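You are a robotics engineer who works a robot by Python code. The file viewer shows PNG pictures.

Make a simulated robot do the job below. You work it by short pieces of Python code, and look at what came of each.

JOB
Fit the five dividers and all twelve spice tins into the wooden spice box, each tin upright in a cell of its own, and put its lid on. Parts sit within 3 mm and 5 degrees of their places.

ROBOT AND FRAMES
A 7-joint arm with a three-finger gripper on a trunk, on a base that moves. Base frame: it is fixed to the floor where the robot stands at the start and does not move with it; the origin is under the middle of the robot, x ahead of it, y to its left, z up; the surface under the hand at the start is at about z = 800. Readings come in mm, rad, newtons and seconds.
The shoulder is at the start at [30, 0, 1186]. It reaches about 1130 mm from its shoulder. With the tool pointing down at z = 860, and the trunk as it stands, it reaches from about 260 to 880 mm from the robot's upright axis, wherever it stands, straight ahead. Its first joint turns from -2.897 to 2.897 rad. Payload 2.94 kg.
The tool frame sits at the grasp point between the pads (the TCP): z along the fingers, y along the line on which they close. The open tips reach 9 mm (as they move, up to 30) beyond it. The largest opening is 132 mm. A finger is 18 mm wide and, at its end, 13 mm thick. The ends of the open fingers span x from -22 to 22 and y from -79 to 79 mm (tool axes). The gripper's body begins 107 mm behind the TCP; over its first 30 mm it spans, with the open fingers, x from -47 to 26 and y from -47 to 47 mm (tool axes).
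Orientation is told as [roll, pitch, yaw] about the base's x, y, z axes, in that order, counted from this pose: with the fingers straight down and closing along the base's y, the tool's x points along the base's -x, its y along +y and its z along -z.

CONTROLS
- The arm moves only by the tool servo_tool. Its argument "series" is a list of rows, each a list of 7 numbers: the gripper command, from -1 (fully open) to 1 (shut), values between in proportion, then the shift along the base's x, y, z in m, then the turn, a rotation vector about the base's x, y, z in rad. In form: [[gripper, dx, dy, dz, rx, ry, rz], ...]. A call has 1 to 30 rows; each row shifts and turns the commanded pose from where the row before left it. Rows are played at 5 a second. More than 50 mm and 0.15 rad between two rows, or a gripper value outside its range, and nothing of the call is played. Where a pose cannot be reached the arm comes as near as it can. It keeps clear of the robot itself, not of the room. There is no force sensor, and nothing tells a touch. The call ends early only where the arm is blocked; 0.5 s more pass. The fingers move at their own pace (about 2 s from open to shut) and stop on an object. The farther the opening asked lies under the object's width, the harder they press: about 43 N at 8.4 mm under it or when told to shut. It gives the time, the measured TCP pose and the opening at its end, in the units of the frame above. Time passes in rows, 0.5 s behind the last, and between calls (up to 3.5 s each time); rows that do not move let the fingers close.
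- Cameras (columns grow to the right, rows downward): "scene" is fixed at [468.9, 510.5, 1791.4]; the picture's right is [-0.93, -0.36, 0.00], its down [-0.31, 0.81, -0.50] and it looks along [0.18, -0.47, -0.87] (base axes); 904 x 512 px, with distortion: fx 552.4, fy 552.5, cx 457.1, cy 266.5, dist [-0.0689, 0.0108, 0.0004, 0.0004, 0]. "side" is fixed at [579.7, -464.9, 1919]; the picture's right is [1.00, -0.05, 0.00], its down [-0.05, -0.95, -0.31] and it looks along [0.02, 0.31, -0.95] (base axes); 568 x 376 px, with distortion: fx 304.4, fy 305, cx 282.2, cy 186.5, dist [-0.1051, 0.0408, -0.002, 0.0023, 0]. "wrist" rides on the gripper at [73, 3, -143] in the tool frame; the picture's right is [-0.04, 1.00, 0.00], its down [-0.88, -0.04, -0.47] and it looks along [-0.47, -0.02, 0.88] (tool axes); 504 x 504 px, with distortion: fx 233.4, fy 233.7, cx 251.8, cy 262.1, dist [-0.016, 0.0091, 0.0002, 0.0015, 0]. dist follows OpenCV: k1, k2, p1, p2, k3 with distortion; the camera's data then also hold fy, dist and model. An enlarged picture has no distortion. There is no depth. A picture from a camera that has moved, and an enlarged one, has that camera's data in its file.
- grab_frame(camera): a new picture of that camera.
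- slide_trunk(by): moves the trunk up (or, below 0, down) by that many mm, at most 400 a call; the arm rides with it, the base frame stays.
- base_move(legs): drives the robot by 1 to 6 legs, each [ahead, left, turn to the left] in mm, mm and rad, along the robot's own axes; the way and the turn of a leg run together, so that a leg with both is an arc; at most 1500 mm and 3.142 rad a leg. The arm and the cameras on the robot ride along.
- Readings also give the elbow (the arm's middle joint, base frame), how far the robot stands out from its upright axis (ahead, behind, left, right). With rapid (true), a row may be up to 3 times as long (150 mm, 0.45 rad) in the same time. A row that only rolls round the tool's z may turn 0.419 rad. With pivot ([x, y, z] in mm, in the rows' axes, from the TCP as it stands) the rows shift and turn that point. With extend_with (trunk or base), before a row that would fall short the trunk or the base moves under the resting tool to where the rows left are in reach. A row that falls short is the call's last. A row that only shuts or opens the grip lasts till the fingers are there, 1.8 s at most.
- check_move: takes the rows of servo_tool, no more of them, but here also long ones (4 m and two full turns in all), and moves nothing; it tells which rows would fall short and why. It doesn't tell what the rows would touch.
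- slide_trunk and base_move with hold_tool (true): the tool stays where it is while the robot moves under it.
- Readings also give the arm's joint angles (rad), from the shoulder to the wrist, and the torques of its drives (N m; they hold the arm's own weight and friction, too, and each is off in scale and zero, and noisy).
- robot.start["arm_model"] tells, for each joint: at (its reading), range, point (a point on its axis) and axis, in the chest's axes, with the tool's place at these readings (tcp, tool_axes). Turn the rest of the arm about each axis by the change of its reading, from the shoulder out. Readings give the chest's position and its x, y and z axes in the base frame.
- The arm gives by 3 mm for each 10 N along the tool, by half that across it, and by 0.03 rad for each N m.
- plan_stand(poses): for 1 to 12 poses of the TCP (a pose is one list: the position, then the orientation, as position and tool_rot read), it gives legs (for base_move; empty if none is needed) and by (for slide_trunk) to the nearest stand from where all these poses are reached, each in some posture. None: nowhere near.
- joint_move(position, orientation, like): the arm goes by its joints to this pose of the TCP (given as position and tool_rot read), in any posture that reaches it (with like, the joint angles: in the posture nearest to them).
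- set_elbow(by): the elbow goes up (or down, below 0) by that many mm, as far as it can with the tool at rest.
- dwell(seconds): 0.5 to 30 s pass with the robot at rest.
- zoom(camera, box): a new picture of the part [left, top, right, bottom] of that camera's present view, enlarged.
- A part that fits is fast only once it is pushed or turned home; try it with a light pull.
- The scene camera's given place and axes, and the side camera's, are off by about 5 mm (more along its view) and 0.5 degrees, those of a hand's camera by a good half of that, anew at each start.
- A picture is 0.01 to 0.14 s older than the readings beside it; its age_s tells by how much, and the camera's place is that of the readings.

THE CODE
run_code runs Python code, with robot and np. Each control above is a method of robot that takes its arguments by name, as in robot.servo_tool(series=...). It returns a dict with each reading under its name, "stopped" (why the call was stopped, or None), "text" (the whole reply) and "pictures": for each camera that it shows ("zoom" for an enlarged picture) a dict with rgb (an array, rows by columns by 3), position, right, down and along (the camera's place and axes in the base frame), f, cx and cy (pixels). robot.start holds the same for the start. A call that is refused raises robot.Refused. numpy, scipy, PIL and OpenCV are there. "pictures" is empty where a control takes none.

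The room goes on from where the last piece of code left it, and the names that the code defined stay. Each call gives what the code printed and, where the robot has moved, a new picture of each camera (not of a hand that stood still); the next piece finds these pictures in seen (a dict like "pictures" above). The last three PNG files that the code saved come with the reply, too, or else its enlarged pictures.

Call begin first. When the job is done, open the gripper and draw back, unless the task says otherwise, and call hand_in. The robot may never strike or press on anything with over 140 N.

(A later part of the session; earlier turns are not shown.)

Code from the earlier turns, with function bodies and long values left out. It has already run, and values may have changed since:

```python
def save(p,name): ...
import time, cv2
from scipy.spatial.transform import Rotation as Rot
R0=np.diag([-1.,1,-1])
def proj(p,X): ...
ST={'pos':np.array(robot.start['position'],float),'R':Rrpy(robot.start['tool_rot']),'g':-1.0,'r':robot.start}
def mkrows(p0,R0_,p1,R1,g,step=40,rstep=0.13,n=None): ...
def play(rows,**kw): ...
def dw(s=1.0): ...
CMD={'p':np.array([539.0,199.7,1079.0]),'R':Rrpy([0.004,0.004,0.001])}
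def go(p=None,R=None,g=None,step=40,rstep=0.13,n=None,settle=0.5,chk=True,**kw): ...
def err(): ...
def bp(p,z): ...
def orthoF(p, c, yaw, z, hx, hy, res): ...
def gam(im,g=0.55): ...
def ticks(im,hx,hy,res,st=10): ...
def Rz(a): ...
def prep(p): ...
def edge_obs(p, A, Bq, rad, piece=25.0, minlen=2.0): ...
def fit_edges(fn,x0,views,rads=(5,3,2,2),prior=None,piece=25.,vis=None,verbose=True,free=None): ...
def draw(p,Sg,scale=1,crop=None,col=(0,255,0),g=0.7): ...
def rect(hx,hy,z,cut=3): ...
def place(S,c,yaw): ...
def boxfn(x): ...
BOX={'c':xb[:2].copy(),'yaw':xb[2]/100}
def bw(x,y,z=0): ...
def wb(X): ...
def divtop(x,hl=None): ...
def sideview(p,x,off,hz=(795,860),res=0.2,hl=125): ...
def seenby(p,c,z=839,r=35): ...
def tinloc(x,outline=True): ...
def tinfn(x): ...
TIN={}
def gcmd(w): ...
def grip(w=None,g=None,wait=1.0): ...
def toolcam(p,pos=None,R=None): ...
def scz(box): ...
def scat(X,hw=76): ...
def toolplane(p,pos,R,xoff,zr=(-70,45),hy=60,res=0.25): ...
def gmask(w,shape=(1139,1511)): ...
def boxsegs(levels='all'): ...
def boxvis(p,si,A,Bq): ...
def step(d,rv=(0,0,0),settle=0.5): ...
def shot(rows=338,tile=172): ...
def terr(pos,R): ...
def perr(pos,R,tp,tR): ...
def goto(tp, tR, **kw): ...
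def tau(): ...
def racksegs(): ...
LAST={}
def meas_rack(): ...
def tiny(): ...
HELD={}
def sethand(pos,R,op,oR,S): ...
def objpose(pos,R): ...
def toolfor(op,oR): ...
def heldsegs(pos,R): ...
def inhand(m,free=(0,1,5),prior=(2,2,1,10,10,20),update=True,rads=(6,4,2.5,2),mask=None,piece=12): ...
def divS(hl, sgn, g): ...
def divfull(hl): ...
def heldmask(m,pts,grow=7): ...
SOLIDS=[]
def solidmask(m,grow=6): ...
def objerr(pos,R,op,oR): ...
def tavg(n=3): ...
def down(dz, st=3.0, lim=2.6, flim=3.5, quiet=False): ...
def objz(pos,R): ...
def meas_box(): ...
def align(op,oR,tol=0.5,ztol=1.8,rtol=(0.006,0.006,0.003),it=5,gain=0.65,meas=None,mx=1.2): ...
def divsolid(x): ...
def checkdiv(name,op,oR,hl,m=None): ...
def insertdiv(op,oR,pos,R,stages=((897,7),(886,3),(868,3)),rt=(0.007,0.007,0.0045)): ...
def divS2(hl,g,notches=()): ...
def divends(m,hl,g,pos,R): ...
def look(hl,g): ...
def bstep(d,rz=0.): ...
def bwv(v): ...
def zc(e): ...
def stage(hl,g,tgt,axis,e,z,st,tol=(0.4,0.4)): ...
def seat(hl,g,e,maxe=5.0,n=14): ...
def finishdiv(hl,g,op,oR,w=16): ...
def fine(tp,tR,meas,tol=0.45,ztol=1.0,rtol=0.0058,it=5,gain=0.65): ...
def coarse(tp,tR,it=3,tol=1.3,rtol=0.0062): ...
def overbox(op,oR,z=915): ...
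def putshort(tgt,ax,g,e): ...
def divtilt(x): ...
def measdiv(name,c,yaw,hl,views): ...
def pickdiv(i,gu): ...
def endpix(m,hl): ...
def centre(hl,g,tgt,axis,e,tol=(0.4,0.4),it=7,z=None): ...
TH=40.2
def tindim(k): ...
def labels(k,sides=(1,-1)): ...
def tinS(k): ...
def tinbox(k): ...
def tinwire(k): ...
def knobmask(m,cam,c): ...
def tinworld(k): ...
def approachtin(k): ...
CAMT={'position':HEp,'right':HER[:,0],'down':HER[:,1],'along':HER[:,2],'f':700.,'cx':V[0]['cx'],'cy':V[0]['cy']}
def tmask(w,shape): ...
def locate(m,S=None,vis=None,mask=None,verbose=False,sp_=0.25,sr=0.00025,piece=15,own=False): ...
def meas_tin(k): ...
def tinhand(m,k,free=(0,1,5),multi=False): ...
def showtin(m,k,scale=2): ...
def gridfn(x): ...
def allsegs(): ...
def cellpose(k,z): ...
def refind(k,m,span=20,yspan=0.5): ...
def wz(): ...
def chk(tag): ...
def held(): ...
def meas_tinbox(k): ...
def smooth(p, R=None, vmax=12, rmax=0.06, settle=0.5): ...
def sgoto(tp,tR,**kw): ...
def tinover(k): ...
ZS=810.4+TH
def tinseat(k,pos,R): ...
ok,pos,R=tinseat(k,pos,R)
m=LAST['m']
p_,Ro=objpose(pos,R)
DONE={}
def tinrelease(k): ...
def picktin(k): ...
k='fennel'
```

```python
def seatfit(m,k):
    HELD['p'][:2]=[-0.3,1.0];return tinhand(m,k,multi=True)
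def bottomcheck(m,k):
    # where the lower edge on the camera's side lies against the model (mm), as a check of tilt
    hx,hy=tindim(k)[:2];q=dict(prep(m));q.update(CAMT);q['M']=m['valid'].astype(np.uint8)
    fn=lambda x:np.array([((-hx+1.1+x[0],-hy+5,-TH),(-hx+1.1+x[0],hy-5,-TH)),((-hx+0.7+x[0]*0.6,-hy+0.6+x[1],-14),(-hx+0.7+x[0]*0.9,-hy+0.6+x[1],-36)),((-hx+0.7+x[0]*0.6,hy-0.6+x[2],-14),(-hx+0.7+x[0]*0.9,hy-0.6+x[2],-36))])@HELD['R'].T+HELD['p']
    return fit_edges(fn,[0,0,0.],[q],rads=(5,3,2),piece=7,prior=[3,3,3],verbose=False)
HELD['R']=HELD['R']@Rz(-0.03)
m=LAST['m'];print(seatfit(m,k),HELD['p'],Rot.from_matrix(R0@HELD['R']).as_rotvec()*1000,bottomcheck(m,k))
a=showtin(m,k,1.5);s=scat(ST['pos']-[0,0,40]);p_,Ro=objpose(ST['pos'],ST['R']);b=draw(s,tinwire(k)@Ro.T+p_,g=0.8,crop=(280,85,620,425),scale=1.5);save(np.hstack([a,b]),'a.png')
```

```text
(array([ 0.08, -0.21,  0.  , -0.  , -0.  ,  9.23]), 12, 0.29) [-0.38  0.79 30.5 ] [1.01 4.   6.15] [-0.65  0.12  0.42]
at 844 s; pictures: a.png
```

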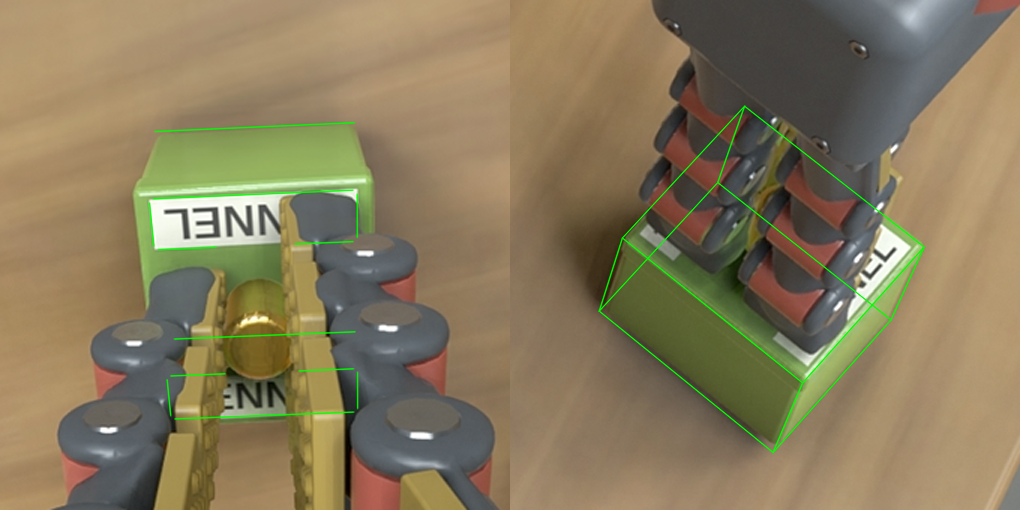

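```python
ZG=870.6
def approachtin(k):
    c,Rr=tinworld(k);yw=TIN[k]['x'][2]/100;gp=c+Rr@[-0.3,-0.9,0]
    if abs(ST['r']['width']-28)>4: grip(28)
    tR=goto([gp[0],gp[1],965],yw);goto([gp[0],gp[1],897],yw,step=25);coarse([gp[0],gp[1],897],tR)
    fine([gp[0],gp[1],897],tR,meas_tin(k),tol=1.3,ztol=2,gain=0.7)
    assert down(LAST['m']['true'][0][2]-872.3,st=9,lim=3.2,quiet=True)
    gp[2]=872.3;pos,R=fine(gp,tR,meas_tin(k),tol=0.65,ztol=1.6,gain=0.6)
    gp[2]=870.1
    for i in range(4):
        if pos[2]<870.55: break
        step((0,0,-min(pos[2]-870.0,2.0)*0.85));pos,R=meas_tin(k)()
    print('   at grip',perr(pos,R,gp,tR)[0],LAST['m']['loc'][1:])
    return pos,R
def picktin(k):
    pos,R=approachtin(k)
    sethand(pos,R,*tinworld(k),tinS(k));HELD['hull']=tinbox(k)
    grip(17);w=grip(g=1);held()
    go(CMD['p']+[0,0,7],step=1.5);m=shot(300,152);LAST['m']=m;d=seatfit(m,k)
    print('closed',w,ST['r']['width'],d[0][[0,1,5]],d[1:],HELD['p'],'bottom',bottomcheck(m,k));held()
def puttin(k):
    pos,R,d=tinover(k)
    if np.abs(d[:2]).max()>0.75: print('not aligned');return False
    ok,pos,R=tinseat(k,pos,R)
    if ok: tinrelease(k)
    return ok
print(puttin(k));save(gam(LAST['m']['rgb'][250:950,400:1300],0.7),'a.png')
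```

```text
lifted w 10.7 [ 0.02 -0.01 -0.69] (12, 0.29) [-0.39  0.78 30.5 ] z 962.0
   z930 err [ 0.78  1.17 -0.  ] [-0.   1.1  2.1] ih [ 0.02 -0.05 -1.67] 12 0.29 | loc [-0.7 -0.2  0.1] 151 0.27
   z891 err [0.34 1.02 2.  ] [-1.   1.2  3.3] ih [ 0.03 -0.02 -1.36] 12 0.27 | loc [-1.9 -0.8 -0.3] 126 0.23
   z891 err [0.87 1.11 0.7 ] [-1.   2.9  3.7] ih [0.   0.   0.13] 12 0.27 | loc [-0.2  0.2 -0.6] 127 0.27
   z891 err [0.89 0.55 0.48] [-1.   3.   3.7] ih [0.   0.   0.04] 12 0.28 | loc [-0.3  0.2 -0.5] 127 0.26
   z891 err [ 0.1  -0.52  0.3 ] [-1.  3.  4.] ih [ 0.   -0.03 -0.33] 12 0.26 | loc [-0.3  0.1  0.2] 127 0.27
   z891 err [-0.44 -0.29  0.24] [-1.  3.  4.] ih [ 0.    0.02 -0.05] 12 0.27 | loc [-0.2  0.1  0.2] 127 0.25
   z891 err [-0.43 -0.29  0.23] [-1.   2.9  3.9] ih [0.   0.   0.16] 12 0.28 | loc [-0.3  0.1  0.2] 127 0.26
   z891 err [ 0.81 -0.4   0.01] [-1.   2.9  4. ] ih [ 0.   -0.   -0.09] 12 0.27 | loc [-0.4  0.7 -0.5] 127 0.26
   z891 err [ 0.33 -0.12 -0.14] [-1.   2.9  3.9] ih [ 0.   -0.    0.06] 12 0.27 | loc [-0.4  0.8 -0.5] 127 0.26
   z881 err [-0.11  0.27 -0.22] [-1.   3.   3.7] ih [0.01 0.01 0.21] 12 0.25 | loc [-1.5 -0.9  0.1] 120 0.27
   z868 err [0.05 0.94 0.56] [-0.9  3.1  3. ] ih [-0.    0.02  0.87] 12 0.24 | loc [-1.3 -0.3 -0.4] 109 0.32
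   z868 err [ 0.05 -0.19  0.27] [-1.4  2.8  2.9] ih [0.   0.   0.03] 12 0.24 | loc [-2.4 -0.1  0. ] 110 0.31
   z857 err [-0.99 -0.7  -0.02] [ 1.9  1.8 -5.9] ih [-0.04  0.05  2.5 ] 12 0.23 | loc [-1.2 -0.6  0.5] 94 0.29
   z857 err [-0.97 -0.76 -0.57] [ 5.9  3.  -5.7] ih [ 0.   -0.   -0.28] 12 0.21 | loc [-1.2 -0.4  1.1] 94 0.35
   z857 err [-0.14 -0.5  -0.5 ] [  1.    4.  -10.2] ih [-0.03  0.06  2.93] 12 0.26 | loc [-0.5 -0.1 -0.9] 94 0.33
   z851 err [1.   0.71 1.18] [ 2.   4.  -4.5] ih [-1.1  -0.06 -4.89] 13 0.26 | loc [ 0.1 -1.1 -0.6] 86 0.31
fennel PLACED: off centre [-2.94  1.09] yaw deg 0.27 top z 861.4 23
True
at 901 s; pictures: scene, wrist, side, a.png
```

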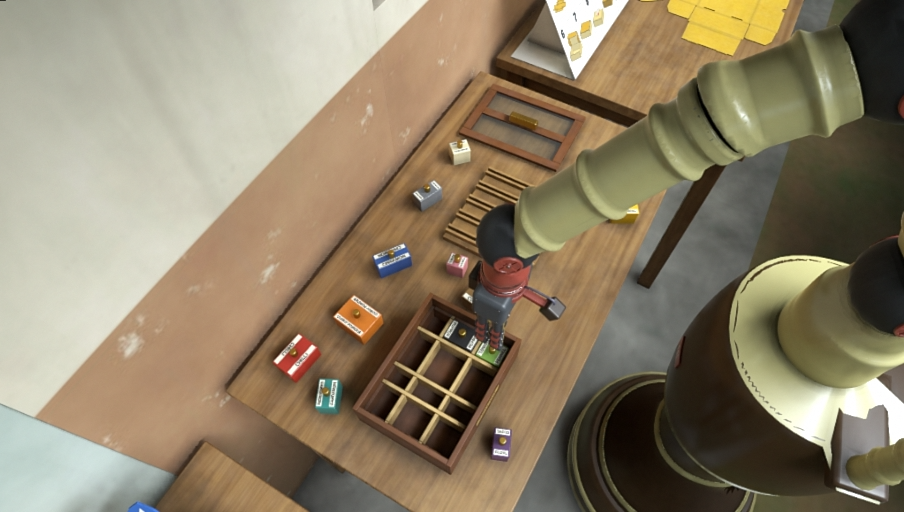

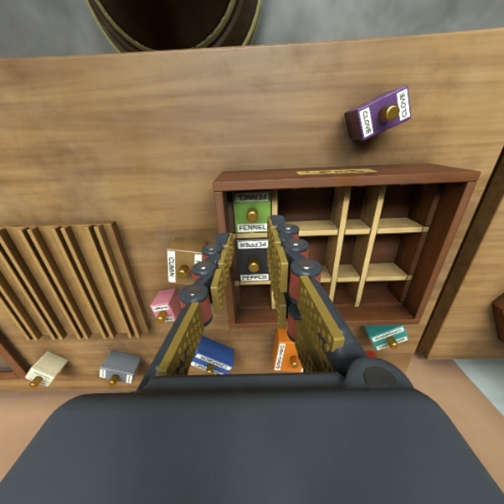

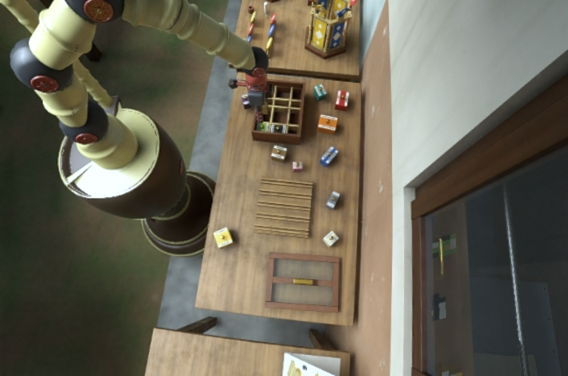

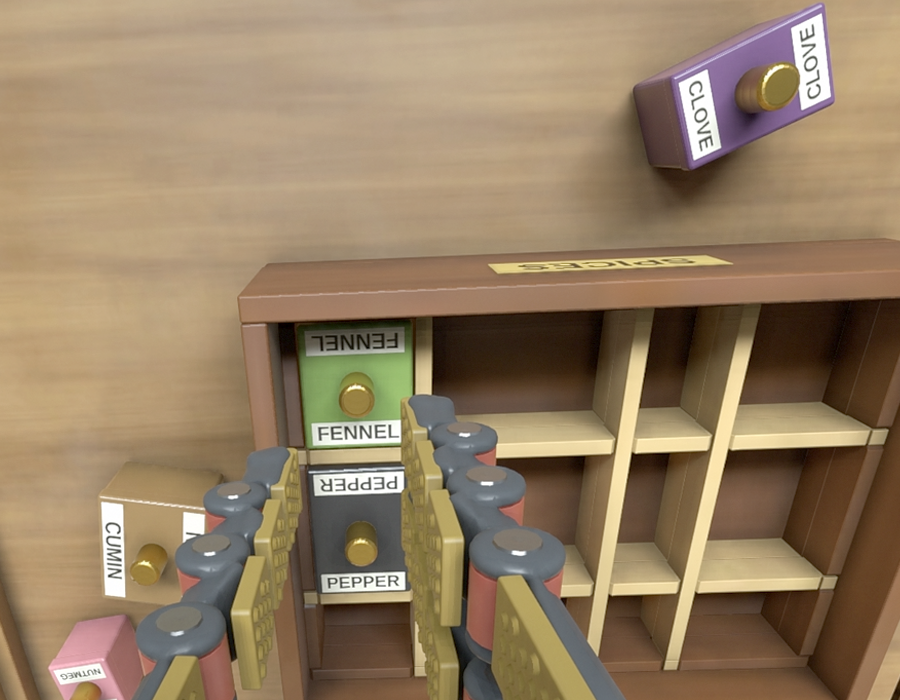

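```python
def survey(poses):
    out=[]
    for c,yw in poses:
        goto(bw(*c),BOX['yaw']+yw);m=shot();locate(m,allsegs(),boxvis,mask=solidmask(m,4));out.append(m)
    return out
def fitplaced(k,views,tilt=False):
    op,oR=cellpose(k,ZS);S=labels(k) if k!='fenugreek' else tinS(k);qs=[]
    for m in views: q=dict(m);q['M']=m['M']*knobmask(m,m,op);qs.append(q)
    def fn(x): return S@(Rz(x[2]/100)@Rot.from_rotvec([x[4]/100,x[5]/100,0]).as_matrix()).T+[x[0],x[1],x[3]]
    best=None
    for s in ((0,0),(1,1),(1,-1),(-1,1),(-1,-1)):
        x=fit_edges(fn,[op[0]+s[0]*.9,op[1]+s[1]*.9,BOX['yaw']*100,ZS+.3,0,0],qs,rads=(3.5,2.5,1.5),piece=5,prior=[5,5,10,3,5,5],verbose=False,vis=lambda p,si,A,Bq:boxvis(p,9,A,Bq),free=range(6) if tilt else range(4));r=fit_edges.last[1]
        sc_=np.exp(-0.5*(r/0.5)**2).sum()
        if best is None or sc_>best[0]: best=(sc_,x,len(r),np.median(np.abs(r)))
    _,x,n,md=best;DONE[k]=x
    print('%-10s off centre'%k,(wb([x[0],x[1],0])-wb(op))[:2],'yaw deg %.2f'%np.degrees(x[2]/100-BOX['yaw']),'top z %.1f'%x[3],'tilt deg',np.degrees(x[4:]/100),n,round(md,2));return x
MS2=survey([((25,-90,950),0),((10,-20,950),0)])
for kk in ('pepper','fennel'): fitplaced(kk,MS2,True)
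save(gam(MS2[1]['rgb'][200:750,350:900],0.7),'a.png')
```

```text
pepper     off centre [ 0.07 -0.57] yaw deg 0.28 top z 850.9 tilt deg [-0.3   0.22] 56 0.12
fennel     off centre [-0.67 -0.06] yaw deg 0.28 top z 850.9 tilt deg [ 0.79 -0.14] 60 0.24
at 905 s; pictures: scene, wrist, side, a.png
```

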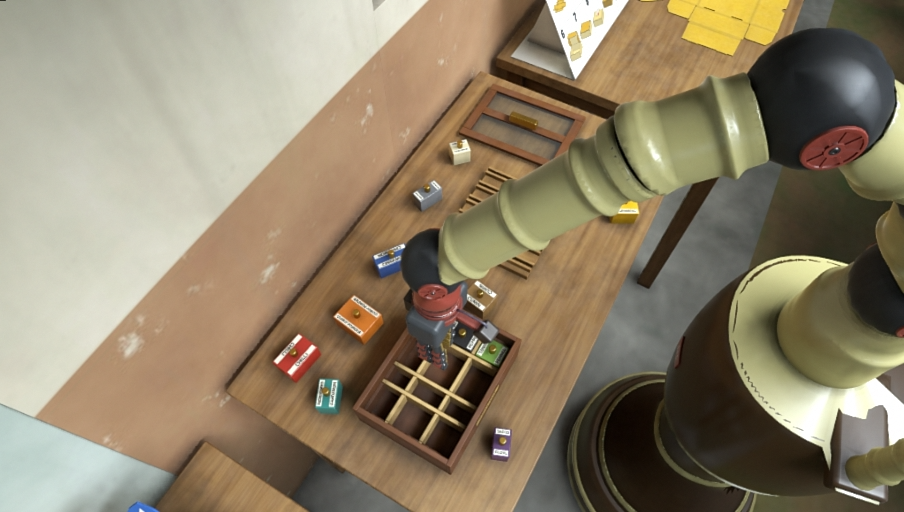

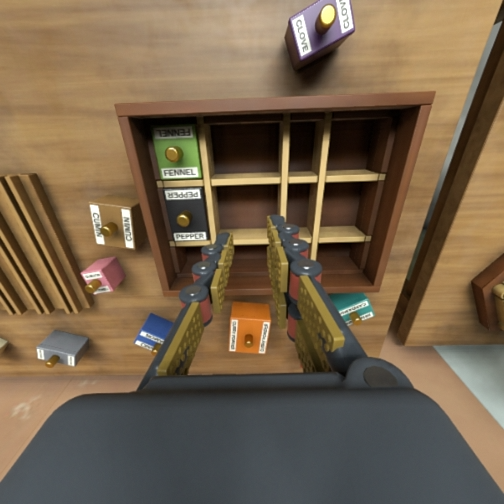

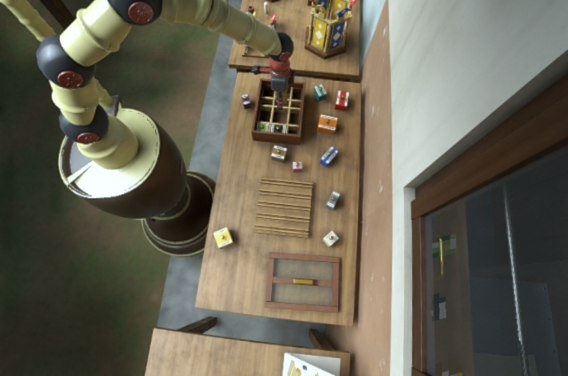

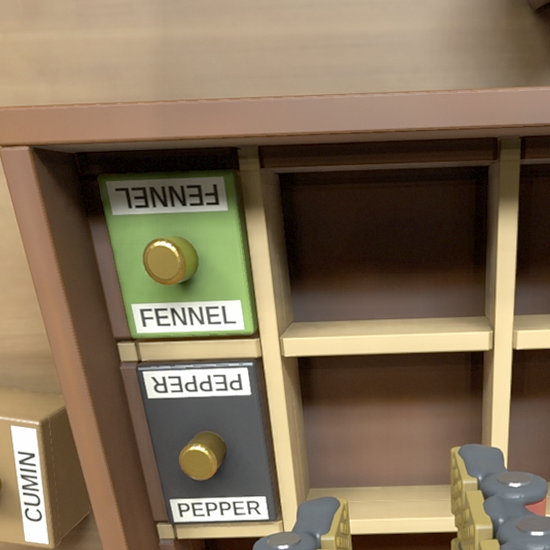

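```python
def meas_tinbox(k,upd=True):
    def f():
        held();m=shot();LAST['m']=m;keep=(HELD['p'].copy(),HELD['R'].copy());ih=tinhand(m,k)
        if not upd: HELD['p'],HELD['R']=keep
        elif ih[1]<8 or ih[2]>0.55 or np.abs(ih[0][:2]).max()>0.5 or abs(ih[0][5])>15:
            HELD['p'],HELD['R']=keep;raise RuntimeError('in-hand fit changed %s'%(ih,))
        pos,R=locate(m,allsegs(),boxvis,mask=heldmask(m,HELD['hull'])*solidmask(m,4))
        LAST['info']='ih %s | loc %s %d %.2f'%(np.round(ih[0][[0,1,5]],1),np.round(m['loc'][0][:3],1),m['loc'][1],m['loc'][2])
        return pos,R
    return f
def tinseat(k,pos,R):
    for z,st,it,tol in ((881,2.5,3,0.65),(868,3.3,2,0.8),(857,3,1,1.0)):
        f=meas_tinbox(k,z>860)
        ok=down(objz(pos,R)-z,st=st,lim=3.3,quiet=True);op,oR=cellpose(k,z)
        pos,R,d=align(op,oR,tol=tol,ztol=9,rtol=(0.015,0.015,0.015),meas=f,it=it if ok else 0,mx=0.9)
        if not ok or d[2]<-2.8: return False,pos,R
    ok=down(objz(pos,R)-ZS+1.2,st=2,lim=3.3,quiet=True);op,oR=cellpose(k,ZS);pos,R,d=align(op,oR,meas=f,it=0)
    return abs(d[2])<1.5,pos,R
def tinrelease(k):
    LAST['hold']=False;step((0,0,0.6));w=grip(17)
    go(CMD['p']+[0,0,20],step=4,settle=0);go(CMD['p']+[0,0,55],step=15)
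    op,oR=cellpose(k,ZS);a=np.linspace(0,6.28,8)
    SOLIDS.append(tinbox(k)[::2]@oR.T+op);SOLIDS.append(np.array([op+[7*np.cos(t),7*np.sin(t),h] for t in a for h in (0,17)]))
    grip(28);q=wb(op);vs=survey([((q[0]+70,q[1]-30,955),0),((q[0]+60,q[1]+35,955),0)]);LAST['m']=vs[1];fitplaced(k,vs)
    u,v=proj(vs[1],op)[0].astype(int);LAST['pic']=gam(vs[1]['rgb'][max(0,v-230):max(0,v-230)+460,max(0,u-260):max(0,u-260)+520],0.75)
def dotin(k):
    picktin(k);a=showtin(LAST['m'],k,460/340);LAST['pic']=None
    try: ok=puttin(k)
    finally:
        b=LAST['pic'] if LAST['pic'] is not None else gam(LAST['m']['rgb'][450:910,500:1020],0.7)
        save(np.hstack([a[:460],b]),'a.png')
    print(k,'ok' if ok else 'NOT DONE');return ok
k='cumin';dotin(k)
```

```text
err [ 0.99 -0.37  1.49] [-3.1  3.2 -4.1]
   err [0.71 0.74 0.15] [-3.1  3.2 -4.1]
   err [-0.24 -0.04  0.62] [-3.1  3.2 -4.1]
   at grip [ 0.08 -1.52  0.12] (20, 0.19159636642554712)
closed 10.9 10.9 [ -0.35  -0.02 -73.4 ] (16, 0.22) [ 0.05  0.98 30.77] bottom [-0.59 -0.09 -0.85]
lifted w 10.9 [0.01 0.01 0.03] (16, 0.23) [ 0.05  0.99 30.77] z 961.7
   z930 err [ 0.57 -0.31  0.64] [ 2.   0.1 -1.6] ih [0.  0.  0.5] | loc [-0.9  0.3  0.2] 135 0.24
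   z891 err [-0.4  -0.78 -1.87] [ 2.1 -1.8 -1.7] ih [0. 0. 0.] | loc [ 0.3 -0.2 -0.9] 116 0.19
   z891 err [ 0.14  0.62 -0.14] [ 2.   0.  -1.5] ih [-0.  0. -0.] | loc [-0.2 -0.5 -0.1] 110 0.27
   z891 err [ 0.14  0.62 -0.13] [ 2.  -0.  -1.8] ih [0.  0.  0.2] | loc [-0.2 -0.5 -0.1] 110 0.27
   z891 err [-0.3  -0.5   0.15] [ 2.1 -1.8 -1.8] ih [-0.  -0.  -0.2] | loc [-0.2  0.1  0.3] 111 0.21
   z891 err [-0.35 -0.37  0.32] [ 2.   0.  -1.9] ih [0.  0.  0.2] | loc [-0.2  0.1  0.1] 111 0.27
   z881 err [-0.24 -0.78  1.12] [ 6.3 -4.3 -0.9] ih [-0.  -0.  -0.3] | loc [-1.  -0.7 -0.5] 105 0.22
   z881 err [-0.05 -0.01  0.86] [ 1.  -0.1 -2.3] ih [0.  0.  0.1] | loc [-1.5 -0.  -0.4] 105 0.26
   z868 err [ 0.05  0.38 -1.12] [ 1.1 -2.  -1.7] ih [0.  0.  0.1] | loc [ 0.  -1.2  0.7] 96 0.24
   z857 err [-0.1   0.02 -0.4 ] [ 1.1 -1.9 -1.8] ih [ 0.  -0.  -0.1] | loc [-0.3  0.3  0.8] 76 0.26
   z851 err [-0.36  0.49 -0.05] [-0.8 -2.1 -1. ] ih [ 0.  -0.  -0.1] | loc [-0.6  0.8  0.3] 67 0.32
cumin      off centre [0.18 0.16] yaw deg -0.16 top z 851.1 tilt deg [0. 0.] 76 0.29
cumin ok
at 980 s; pictures: scene, wrist, side, a.png
```

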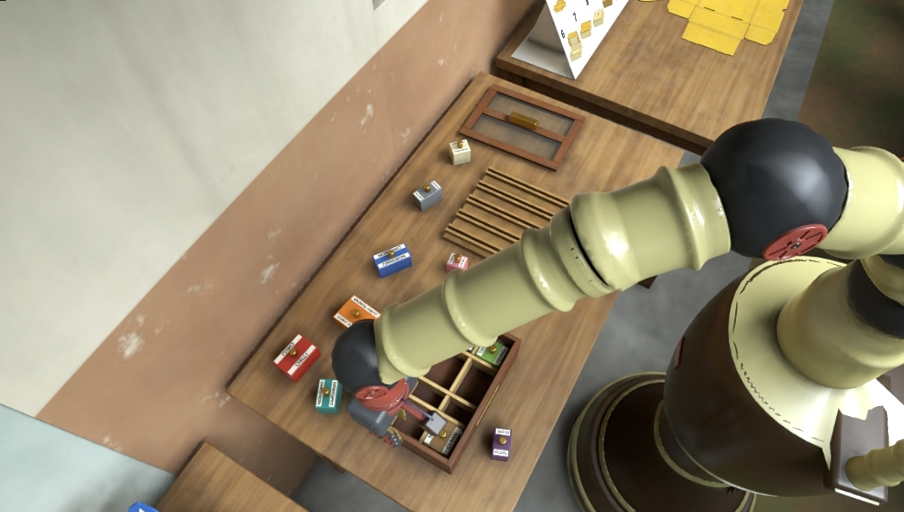

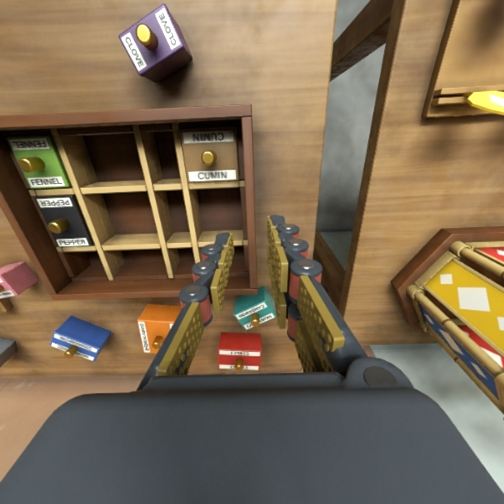

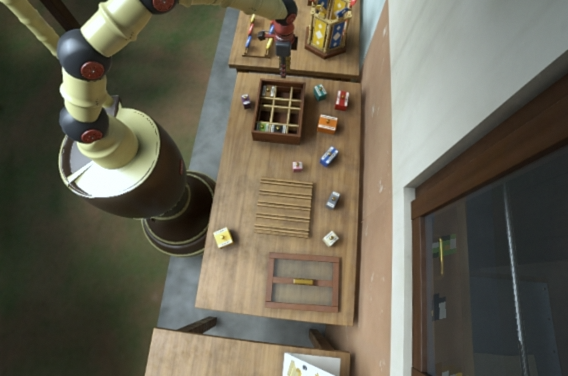

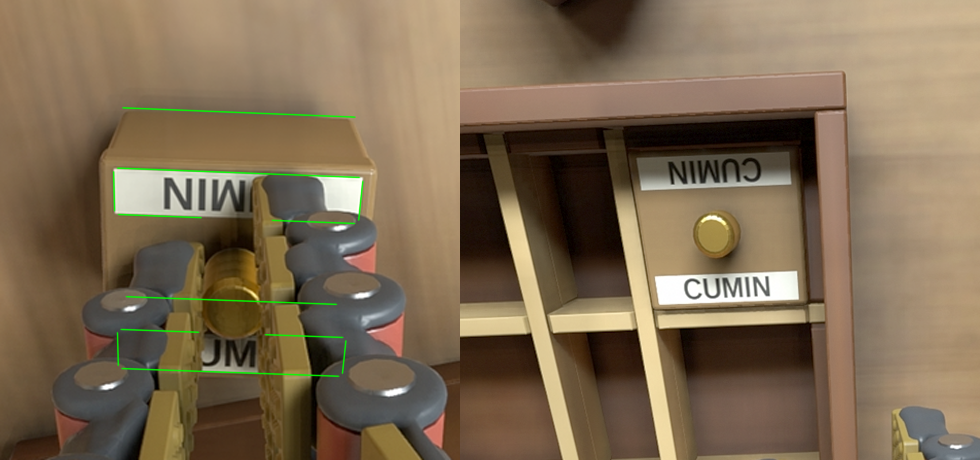

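```python
def seatfit(m,k):
    HELD['p'][:2]=[-0.2,1.0];p0,R0_=HELD['p'].copy(),HELD['R'].copy();out=[]
    for a in (0,0.06,-0.06,0.12,-0.12):
        HELD['p'],HELD['R']=p0.copy(),R0_@Rz(a);d=tinhand(m,k);r=fit_edges.last[1]
        out.append((np.exp(-0.5*(r/0.6)**2).sum()-2*np.linalg.norm(HELD['p']-p0),HELD['p'].copy(),HELD['R'].copy(),d))
    _,HELD['p'],HELD['R'],d=max(out,key=lambda t:t[0])
    if np.linalg.norm(HELD['p']-p0)>0.9: raise RuntimeError('knob not in its seat %s'%HELD['p'])
    return np.r_[R0_.T@(HELD['p']-p0),Rot.from_matrix(R0_.T@HELD['R']).as_rotvec()*1000],d[1],d[2]
k='clove';dotin(k)
```

```text
err [ 0.14 -0.55  0.53] [ 2.8 -3.5 -3.6]
   err [-1.84 -1.11  1.24] [ 2.8 -3.5 -3.6]
   err [-0.38 -0.06  1.09] [ 2.8 -3.5 -3.6]
   at grip [-2.68 -0.04 -0.22] (18, 0.19775207906323225)
closed 11.0 11.0 [ 0.02  0.   51.23] (9, 0.1) [-0.22  1.   31.13] bottom [-0.66  0.11  0.42]
lifted w 11.0 [-0.    0.02  0.49] (9, 0.09) [-0.22  1.02 31.13] z 962.6
   z930 err [-0.18  0.74 -0.45] [ 2.9 -0.3 -0.6] ih [-0.  -0.   0.7] | loc [-0.3 -0.3 -0.3] 106 0.18
   z891 err [-0.27  0.48 -0.92] [ 2.9 -1.2 -0.9] ih [-0.   0.   0.2] | loc [-0.4 -0.4  0.7] 88 0.21
   z891 err [-0.71  0.03 -0.97] [ 2.9 -1.2 -0.8] ih [-0.  0. -0.] | loc [-0.4  0.3 -0.9] 93 0.24
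   z891 err [ 0.06 -0.1  -0.95] [ 2.9 -1.2 -0.8] ih [ 0.  -0.   0.1] | loc [-0.5  0.9 -0.7] 92 0.23
   z881 err [ 0.45 -0.09 -0.53] [ 2.9 -1.3 -0.6] ih [-0.   0.  -0.1] | loc [-0.8 -1.1 -0.7] 85 0.23
   z868 err [0.14 0.49 0.23] [ 3.  -0.3 -0.9] ih [-0.   0.   0.1] | loc [-0.6 -0.2  0.8] 76 0.24
   z857 err [ 0.26 -0.12 -0.25] [ 1.9 -2.1 -0.8] ih [ 0.  -0.  -1.2] | loc [-0.5  0.3  0.2] 73 0.24
   z851 err [ 0.52 -0.48  0.09] [ 1.8 -2.1 -0.8] ih [-1.1  0.1  0.5] | loc [ 0.6 -0.4  0.4] 69 0.20
clove      off centre [-0.54  0.09] yaw deg 0.40 top z 851.3 tilt deg [0. 0.] 44 0.15
clove ok
at 1052 s; pictures: scene, wrist, side, a.png
```

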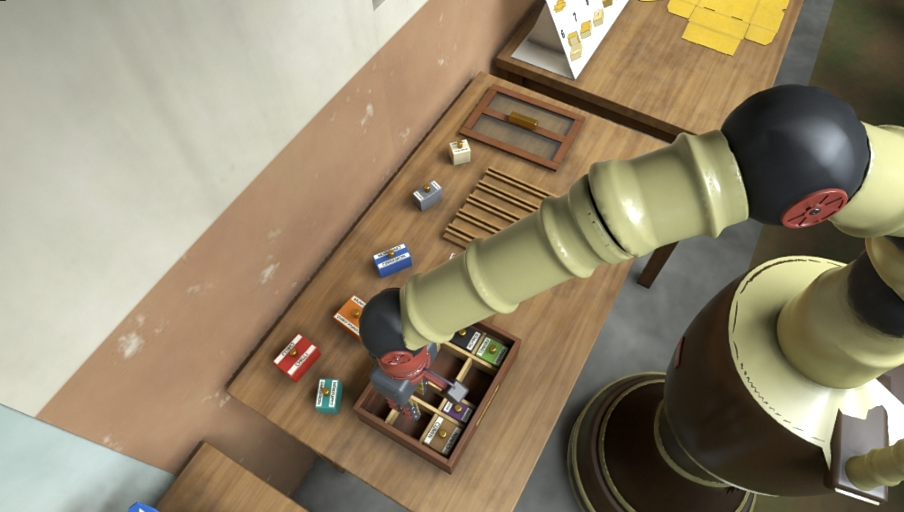

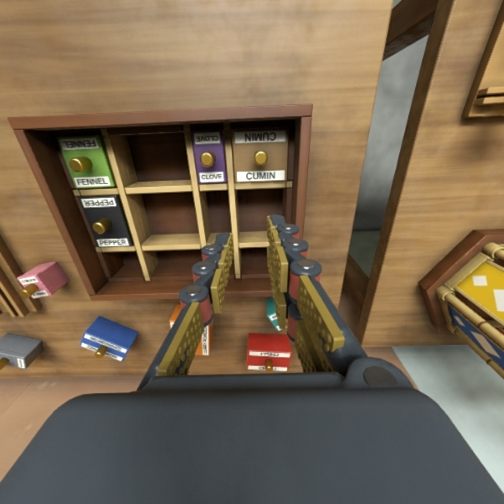

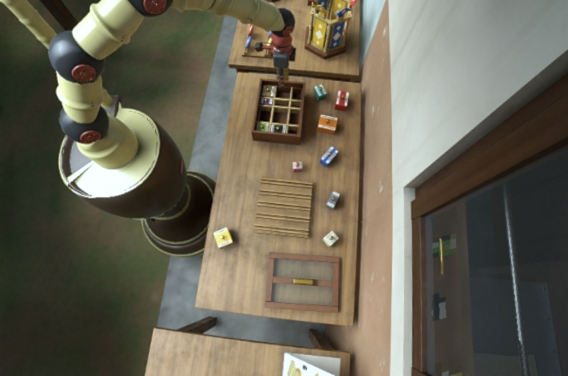

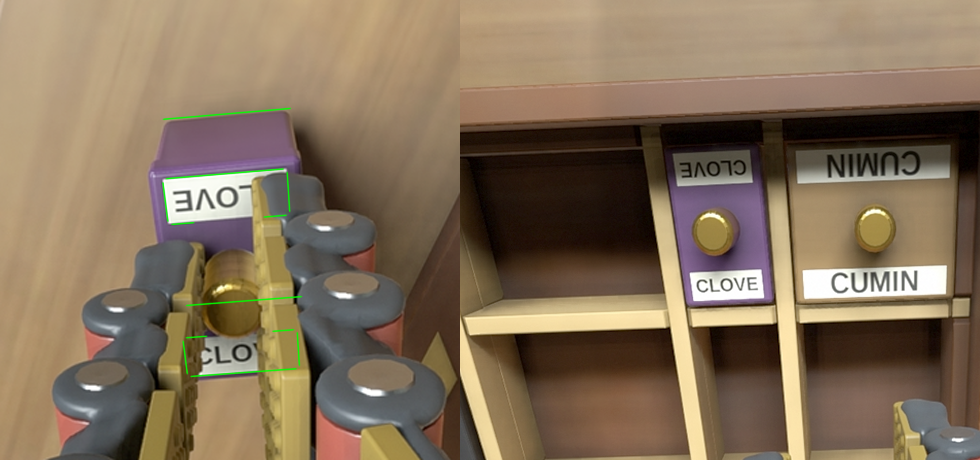

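```python
def approachtin(k):
    c,Rr=tinworld(k);yw=TIN[k]['x'][2]/100;gp=c+Rr@[-0.3,-0.9,0]
    if abs(ST['r']['width']-28)>4: grip(28)
    tR=goto([gp[0],gp[1],965],yw);goto([gp[0],gp[1],897],yw,step=25);coarse([gp[0],gp[1],897],tR)
    fine([gp[0],gp[1],897],tR,meas_tin(k),tol=1.3,ztol=2,gain=0.7)
    assert down(LAST['m']['true'][0][2]-872.3,st=9,lim=3.2,quiet=True)
    gp[2]=872.0;pos,R=fine(gp,tR,meas_tin(k),tol=0.8,ztol=1.6,gain=0.6)
    gp[2]=870.2
    for i in range(7):
        d=gp-pos;lat=np.linalg.norm(d[:2])
        if pos[2]<870.7 and lat<1.3: break
        if lat>=1.3: step((d[0]*0.55,d[1]*0.55,max(0,870.6-pos[2])))
        else: step((d[0]*0.3,d[1]*0.3,-min(pos[2]-870.1,2.0)*0.8))
        pos,R=meas_tin(k)()
    print('   at grip',perr(pos,R,gp,tR)[0],LAST['m']['loc'][1:])
    assert pos[2]<871.3
    return pos,R
k='turmeric';dotin(k)
```

```text
err [ 2.46  0.44 -1.35] [ 2.2 -0.3 -2.3]
   err [-1.25 -1.32  1.33] [ 2.2 -0.2 -2.3]
   err [-0.52 -0.75  0.14] [ 2.2 -0.2 -2.2]
   err [-0.61 -0.06 -1.16] [ 2.2 -0.3 -2.3]
   at grip [-0.8  -0.25 -0.14] (22, 0.16289692279933213)
closed 10.8 10.7 [  0.46  -0.76 -59.05] (15, 0.27) [-0.66  0.24 31.14] bottom [-1.1   1.27  0.71]
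lifted w 10.7 [-1.95 -0.01 -1.14] (22, 0.37) [ 1.29  0.34 31.14] z 962.1
   z930 err [0.52 0.41 0.92] [3.1 0.  3.5] ih [0.  0.1 0.1] | loc [-0.7 -0.1 -0.4] 191 0.45
   z891 err [0.06 1.37 0.21] [3.1 0.1 4.1] ih [ 0.  -0.1 -0.5] | loc [-0.3  0.5 -0.6] 173 0.44
   z891 err [0.12 1.31 0.12] [3.1 0.1 3.2] ih [-0.   0.1  0.9] | loc [-0.2  0.6 -0.6] 173 0.42
   z891 err [-0.02  0.08 -0.51] [3.  0.2 4.1] ih [ 0.  -0.  -0.9] | loc [-0.5  0.9 -0.7] 173 0.43
   z881 err [ 0.13 -0.42  0.5 ] [ 9.4 -2.2  0.2] ih [-0.   0.   1.9] | loc [-0.1  0.3  0.2] 165 0.39
   z868 err [ 0.32 -0.25  0.69] [ 9.5 -2.7  0.7] ih [ 0.  -0.1 -0.2] | loc [-0.4  0.8  0.7] 165 0.37
   z857 err [-0.21 -0.07 -0.34] [ 8.  -2.7  1.3] ih [ 0.  -0.   0.1] | loc [-1.2 -0.1 -0.1] 160 0.35
   HELD UP 888.2(1.6,0.2) 888.1(3.5,1.4) [-0.28  2.17  0.61  0.62 -0.03  0.07 -0.01]
   z851 err [ 0.47 -0.02 -4.54] [ 5.7 -3.   1.4] ih [ 0.  -0.   0.2] | loc [-0.1 -0.4 -1.8] 155 0.32
turmeric NOT DONE
at 1124 s; pictures: scene, wrist, side, a.png
```

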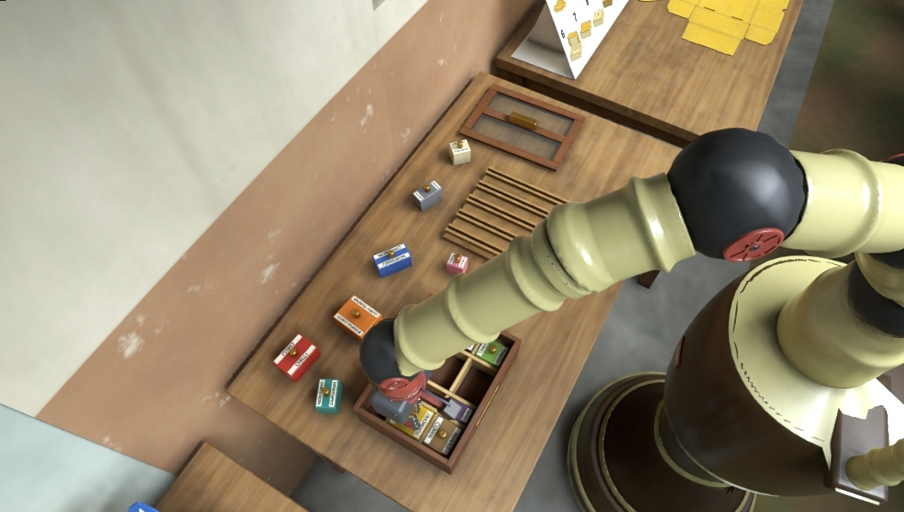

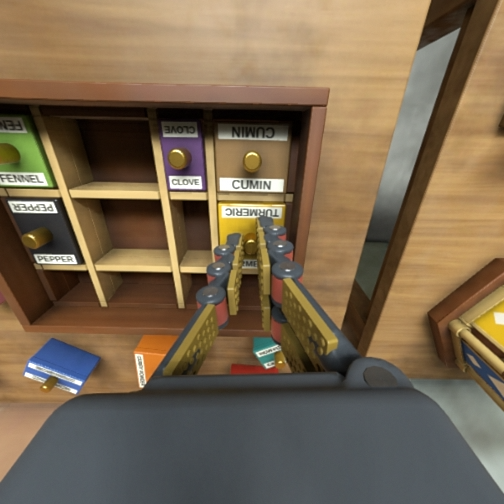

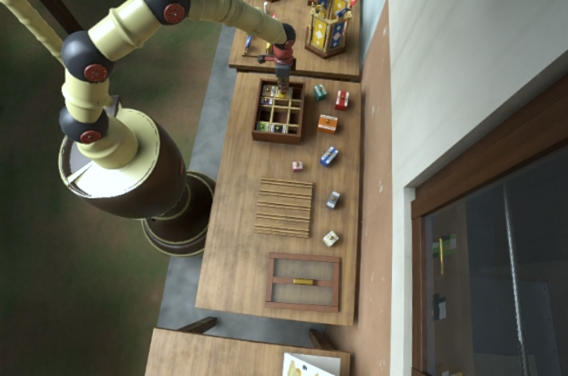

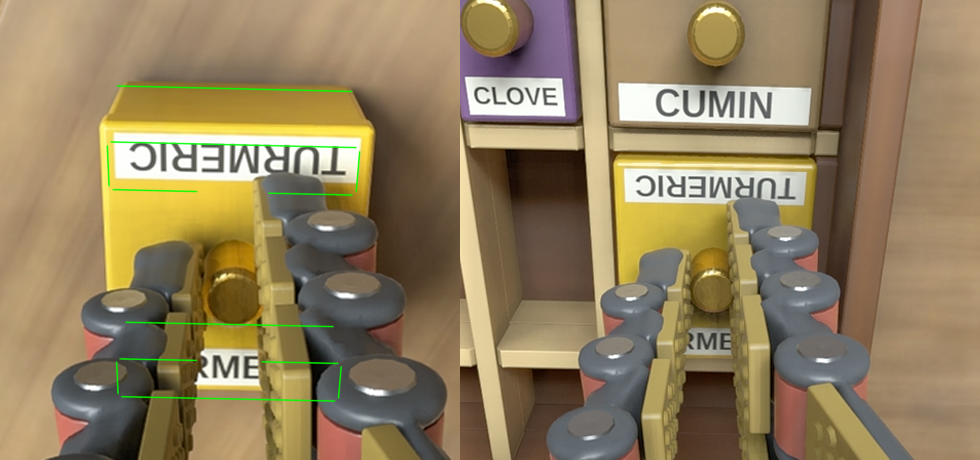

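```python
m=shot(300,152);print(HELD['p'])
HELD['p']=np.array([-0.2,0.6,35.5]);mk=tmask(11,m['valid'].shape)*m['valid']
print(inhand(m,free=(0,1,2,5),prior=(3,3,10,10,10,50),mask=mk,piece=4,rads=(4,3,2,1.5)),HELD['p'],ST['r']['width'])
print('top z',objz(*LAST['m']['true']))
save(np.hstack([showtin(m,k,1.5),cv2.resize(wz(),(510,510))]),'a.png')
```

```text
[ 1.24  0.33 31.14]
(array([-0.13,  0.39, -0.43,  0.  ,  0.  ,  1.66]), 23, 0.24) [-0.09  0.99 35.93] 10.7
top z 850.3359770889681
at 1124 s; pictures: a.png
```

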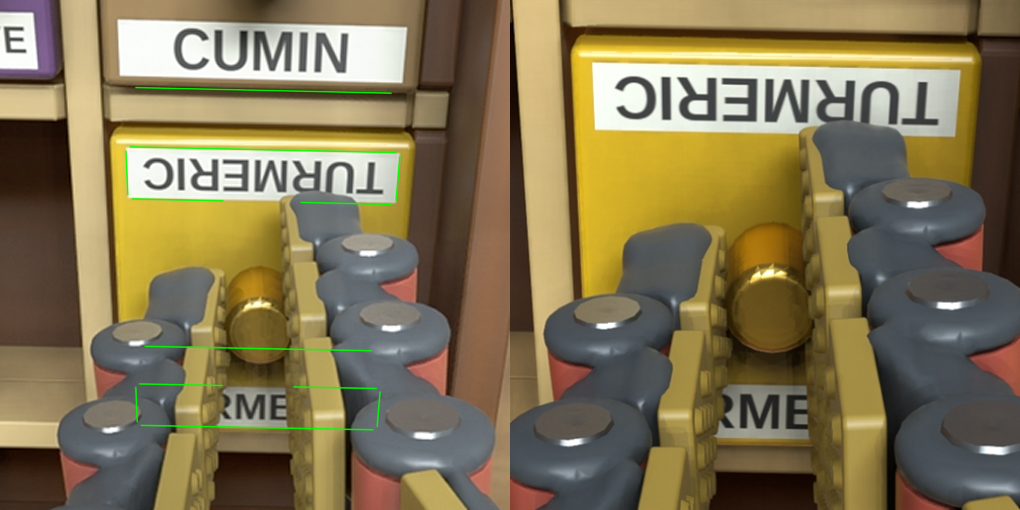

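```python
step((0,0,1.5));tinrelease(k)
def tinhand(m,k,free=None,multi=False,starts=None):
    # the knob sits in the notch between the two fingers; height and yaw are what can change
    mk=tmask(max(m['w'],11),m['valid'].shape)*m['valid'];p0,R0_=HELD['p'].copy(),HELD['R'].copy();out=[]
    for dz,a in starts or ([(0,0)]+([(2.5,0),(5,0),(0,.04),(0,-.04)] if multi else [])):
        HELD['p']=np.array([-0.2,1.0,p0[2]+dz]);HELD['R']=R0_@Rz(a)
        x,n,md=inhand(m,free=(0,1,2,5),prior=(0.04,0.3,4,10,10,50),mask=mk,piece=4,rads=(5,3,2,1.5));r=fit_edges.last[1]
        out.append((np.exp(-0.5*(r/0.6)**2).sum()-3*np.linalg.norm(HELD['p'][:2]-[-0.2,1.0])-0.2*abs(HELD['p'][2]-p0[2]),HELD['p'].copy(),HELD['R'].copy(),n,md))
    _,HELD['p'],HELD['R'],n,md=max(out,key=lambda t:t[0])
    return np.r_[HELD['p']-p0,Rot.from_matrix(R0_.T@HELD['R']).as_rotvec()*1000],n,md
def seatfit(m,k): return tinhand(m,k,starts=[(dz,a) for dz in (0,2.5,5) for a in (0,.06,-.06,.12,-.12)])
def chk(tag):
    held();m=shot(300,152);LAST['m']=m;d=tinhand(m,k,multi=True);print(tag,'w',ST['r']['width'],d[0][[0,1,2,5]],d[1:],HELD['p'])
    if HELD['p'][2]>33.3: raise RuntimeError('tin has slid in the fingers')
def meas_tinbox(k,upd=True):
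    def f():
        held();m=shot();LAST['m']=m;keep=(HELD['p'].copy(),HELD['R'].copy());ih=tinhand(m,k,multi=upd)
        if not upd: HELD['p'],HELD['R']=keep
        elif ih[1]<7 or ih[2]>0.55 or np.abs(ih[0][:3]).max()>1.0 or abs(ih[0][5])>15:
            HELD['p'],HELD['R']=keep;raise RuntimeError('in-hand fit changed %s'%(ih,))
        pos,R=locate(m,allsegs(),boxvis,mask=heldmask(m,HELD['hull'])*solidmask(m,4))
        LAST['info']='ih %s | loc %s %d %.2f'%(np.round(ih[0][[1,2,5]],1),np.round(m['loc'][0][:3],1),m['loc'][1],m['loc'][2])
        return pos,R
    return f
def picktin(k):
    pos,R=approachtin(k)
    sethand(pos,R,*tinworld(k),tinS(k));HELD['hull']=tinbox(k);z0=HELD['p'][2]
    grip(17);w=grip(g=1);dw(1.5);held()
    go(CMD['p']+[0,0,7],step=1.0);m=shot(300,152);LAST['m']=m;d=seatfit(m,k)
    print('closed',w,ST['r']['width'],d[0][[2,5]],d[1:],HELD['p'],'bottom',bottomcheck(m,k));held()
    if HELD['p'][2]>33.3: raise RuntimeError('tin has slid in the fingers')
k='mustard';dotin(k)
```

```text
turmeric   off centre [1.01 0.59] yaw deg -0.04 top z 850.9 tilt deg [0. 0.] 76 0.3
   err [ 0.78  0.94 -0.74] [-3.9  1.2  2.3]
   err [0.69 0.28 0.17] [-3.9  1.2  2.3]
   at grip [ 0.25  0.82 -0.2 ] (19, 0.13380328131868352)
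closed 10.6 10.6 [-0.57 62.23] (12, 0.28) [-0.23  0.97 30.63] bottom [-0.55  0.    0.39]
lifted w 10.6 [ 0.   0.   0.  -0.2] (12, 0.27) [-0.23  0.97 30.63]
   z930 err [-0.26  0.05 -0.66] [ 1.1 -6.2 -3.5] ih [0.  0.  0.4] | loc [-0.5  0.7  0.3] 174 0.42
   z891 err [-0.61 -0.35 -0.32] [ 1.1 -6.3 -3.1] ih [-0.   0.  -0.4] | loc [0.9 0.1 0.1] 169 0.39
   z891 err [-0.1   0.4   0.19] [ 4.4  6.8 -3.6] ih [-0.  0. -0.] | loc [ 0.5 -0.1 -0.3] 171 0.25
   z881 err [ 0.1   1.33 -0.04] [ 4.3  6.7 -3.6] ih [0.  0.  0.1] | loc [ 0.2 -0.5 -0.3] 172 0.27
   z881 err [0.02 0.71 0.06] [ 4.4  6.7 -3.8] ih [-0.   0.   0.1] | loc [ 0.2 -0.5 -0.4] 173 0.30
   z881 err [-0.2   0.67  0.12] [ 4.7  4.9 -2.8] ih [ 0.  -0.  -0.3] | loc [ 0.4 -0.5 -0.4] 172 0.43
   z881 err [-0.26  0.06  0.16] [ 4.8  4.2 -3.1] ih [-0.   0.   0.2] | loc [-0.1 -0.4  0.7] 164 0.40
   z868 err [-0.01 -0.79  0.23] [ 5.1  2.9 -2.7] ih [ 0.  -0.  -0.2] | loc [-1.1 -0.4  1.3] 153 0.41
   z857 err [-0.96  0.16  0.25] [ 4.4  6.6 -2.4] ih [-0.  -0.  -0.1] | loc [-0.6  0.4  0.1] 155 0.47
   z851 err [-0.72 -0.44 -0.18] [ 3.   3.6 -2.7] ih [-0.  -0.  -0.1] | loc [-0.3  0.2 -0. ] 148 0.46
mustard    off centre [-0.1   0.72] yaw deg 0.49 top z 850.4 tilt deg [0. 0.] 44 0.24
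mustard ok
at 1220 s; pictures: scene, wrist, side, a.png
```

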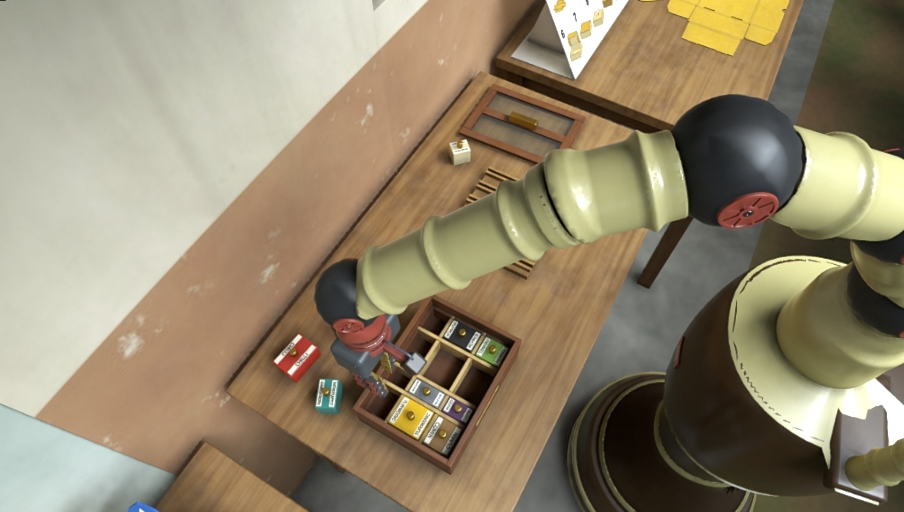

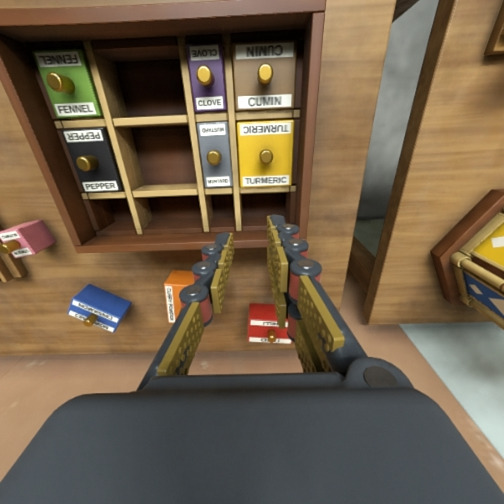

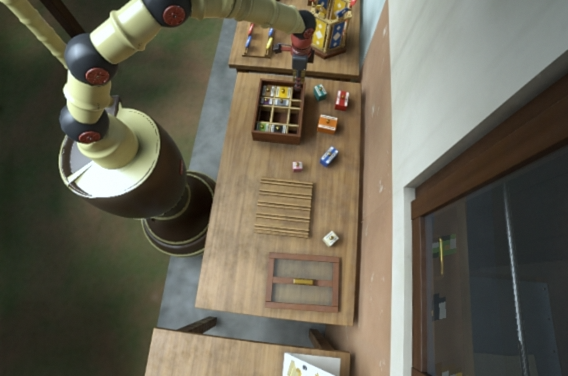

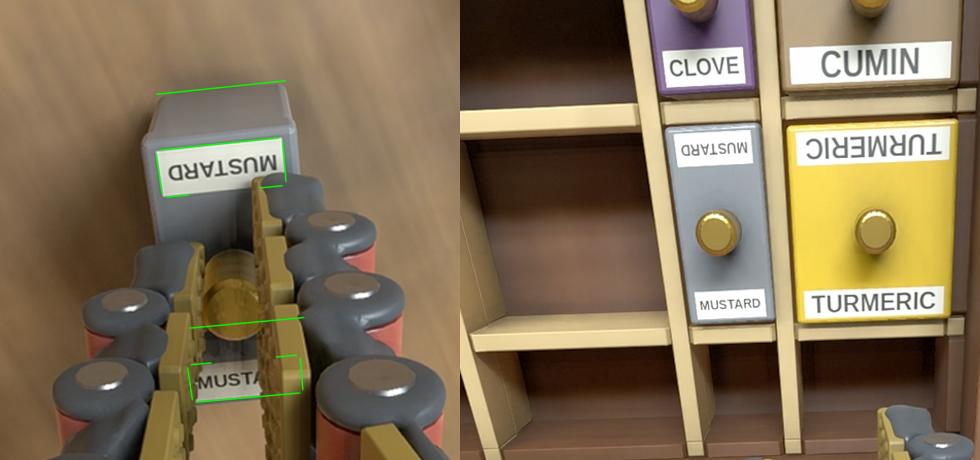

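```python
k='curry';dotin(k)
```

```text
err [ 0.86 -0.41  0.19] [-2.   3.7 -0.7]
   err [ 1.06  0.29 -1.52] [-2.   3.8 -0.8]
   err [ 1.    0.26 -1.49] [-2.   3.8 -0.8]
   err [ 0.61 -0.33 -0.5 ] [-2.   3.8 -0.8]
   at grip [ 0.42 -0.27 -0.04] (30, 0.14992536514493598)
closed 10.6 10.6 [-0.19 -3.04] (30, 0.25) [-0.19  1.07 30.84] bottom [-0.48  0.23 -0.09]
lifted w 10.6 [ 0.   -0.    0.    0.04] (30, 0.24) [-0.19  1.06 30.85]
   z930 err [-0.16 -0.38 -0.63] [ 4.3 -2.6 -2.5] ih [ 0.  -0.1  0. ] | loc [ 0.4 -0.5  0.7] 164 0.37
   z891 err [ 0.74  0.2  -0.23] [ 3.9 -0.3 -2.5] ih [ 0.  -0.  -0.1] | loc [-0.   0.7  1.1] 156 0.38
   z891 err [ 0.18  0.38 -0.12] [ 4.  -0.4 -2.6] ih [ 0. -0.  0.] | loc [-0.  -0.4 -0.9] 152 0.46
   z881 err [ 0.05 -1.13  1.09] [ 2.6 -1.7 -2.3] ih [ 0.   0.  -0.1] | loc [-0.7 -0.1  0.2] 154 0.42
   z881 err [-0.13 -0.46  1.25] [ 5.2 -1.2 -2.6] ih [0. 0. 0.] | loc [-1.1 -0.2  0.4] 152 0.47
   z868 err [-0.45  1.43 -0.93] [ 2.9 -1.  -1.9] ih [ 0.  -0.  -0.1] | loc [-0.5 -0.1 -0.5] 148 0.43
   z868 err [-0.2  -0.01 -0.32] [ 3.9 -1.1 -2.2] ih [-0. -0.  0.] | loc [-0.  -0.8 -0.6] 149 0.44
   z857 err [-0.89 -0.27  0.33] [ 3.9 -1.1 -2.4] ih [-0.   0.  -0.1] | loc [-0.1 -0.1  0.1] 145 0.45
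   z851 err [0.26 0.35 0.  ] [ 3.9 -1.1 -2.6] ih [ 0.   0.  -0.1] | loc [ 0.   1.  -0.3] 140 0.42
curry      off centre [-0.47  0.4 ] yaw deg -0.01 top z 850.5 tilt deg [0. 0.] 108 0.26
curry ok
at 1294 s; pictures: scene, wrist, side, a.png
```

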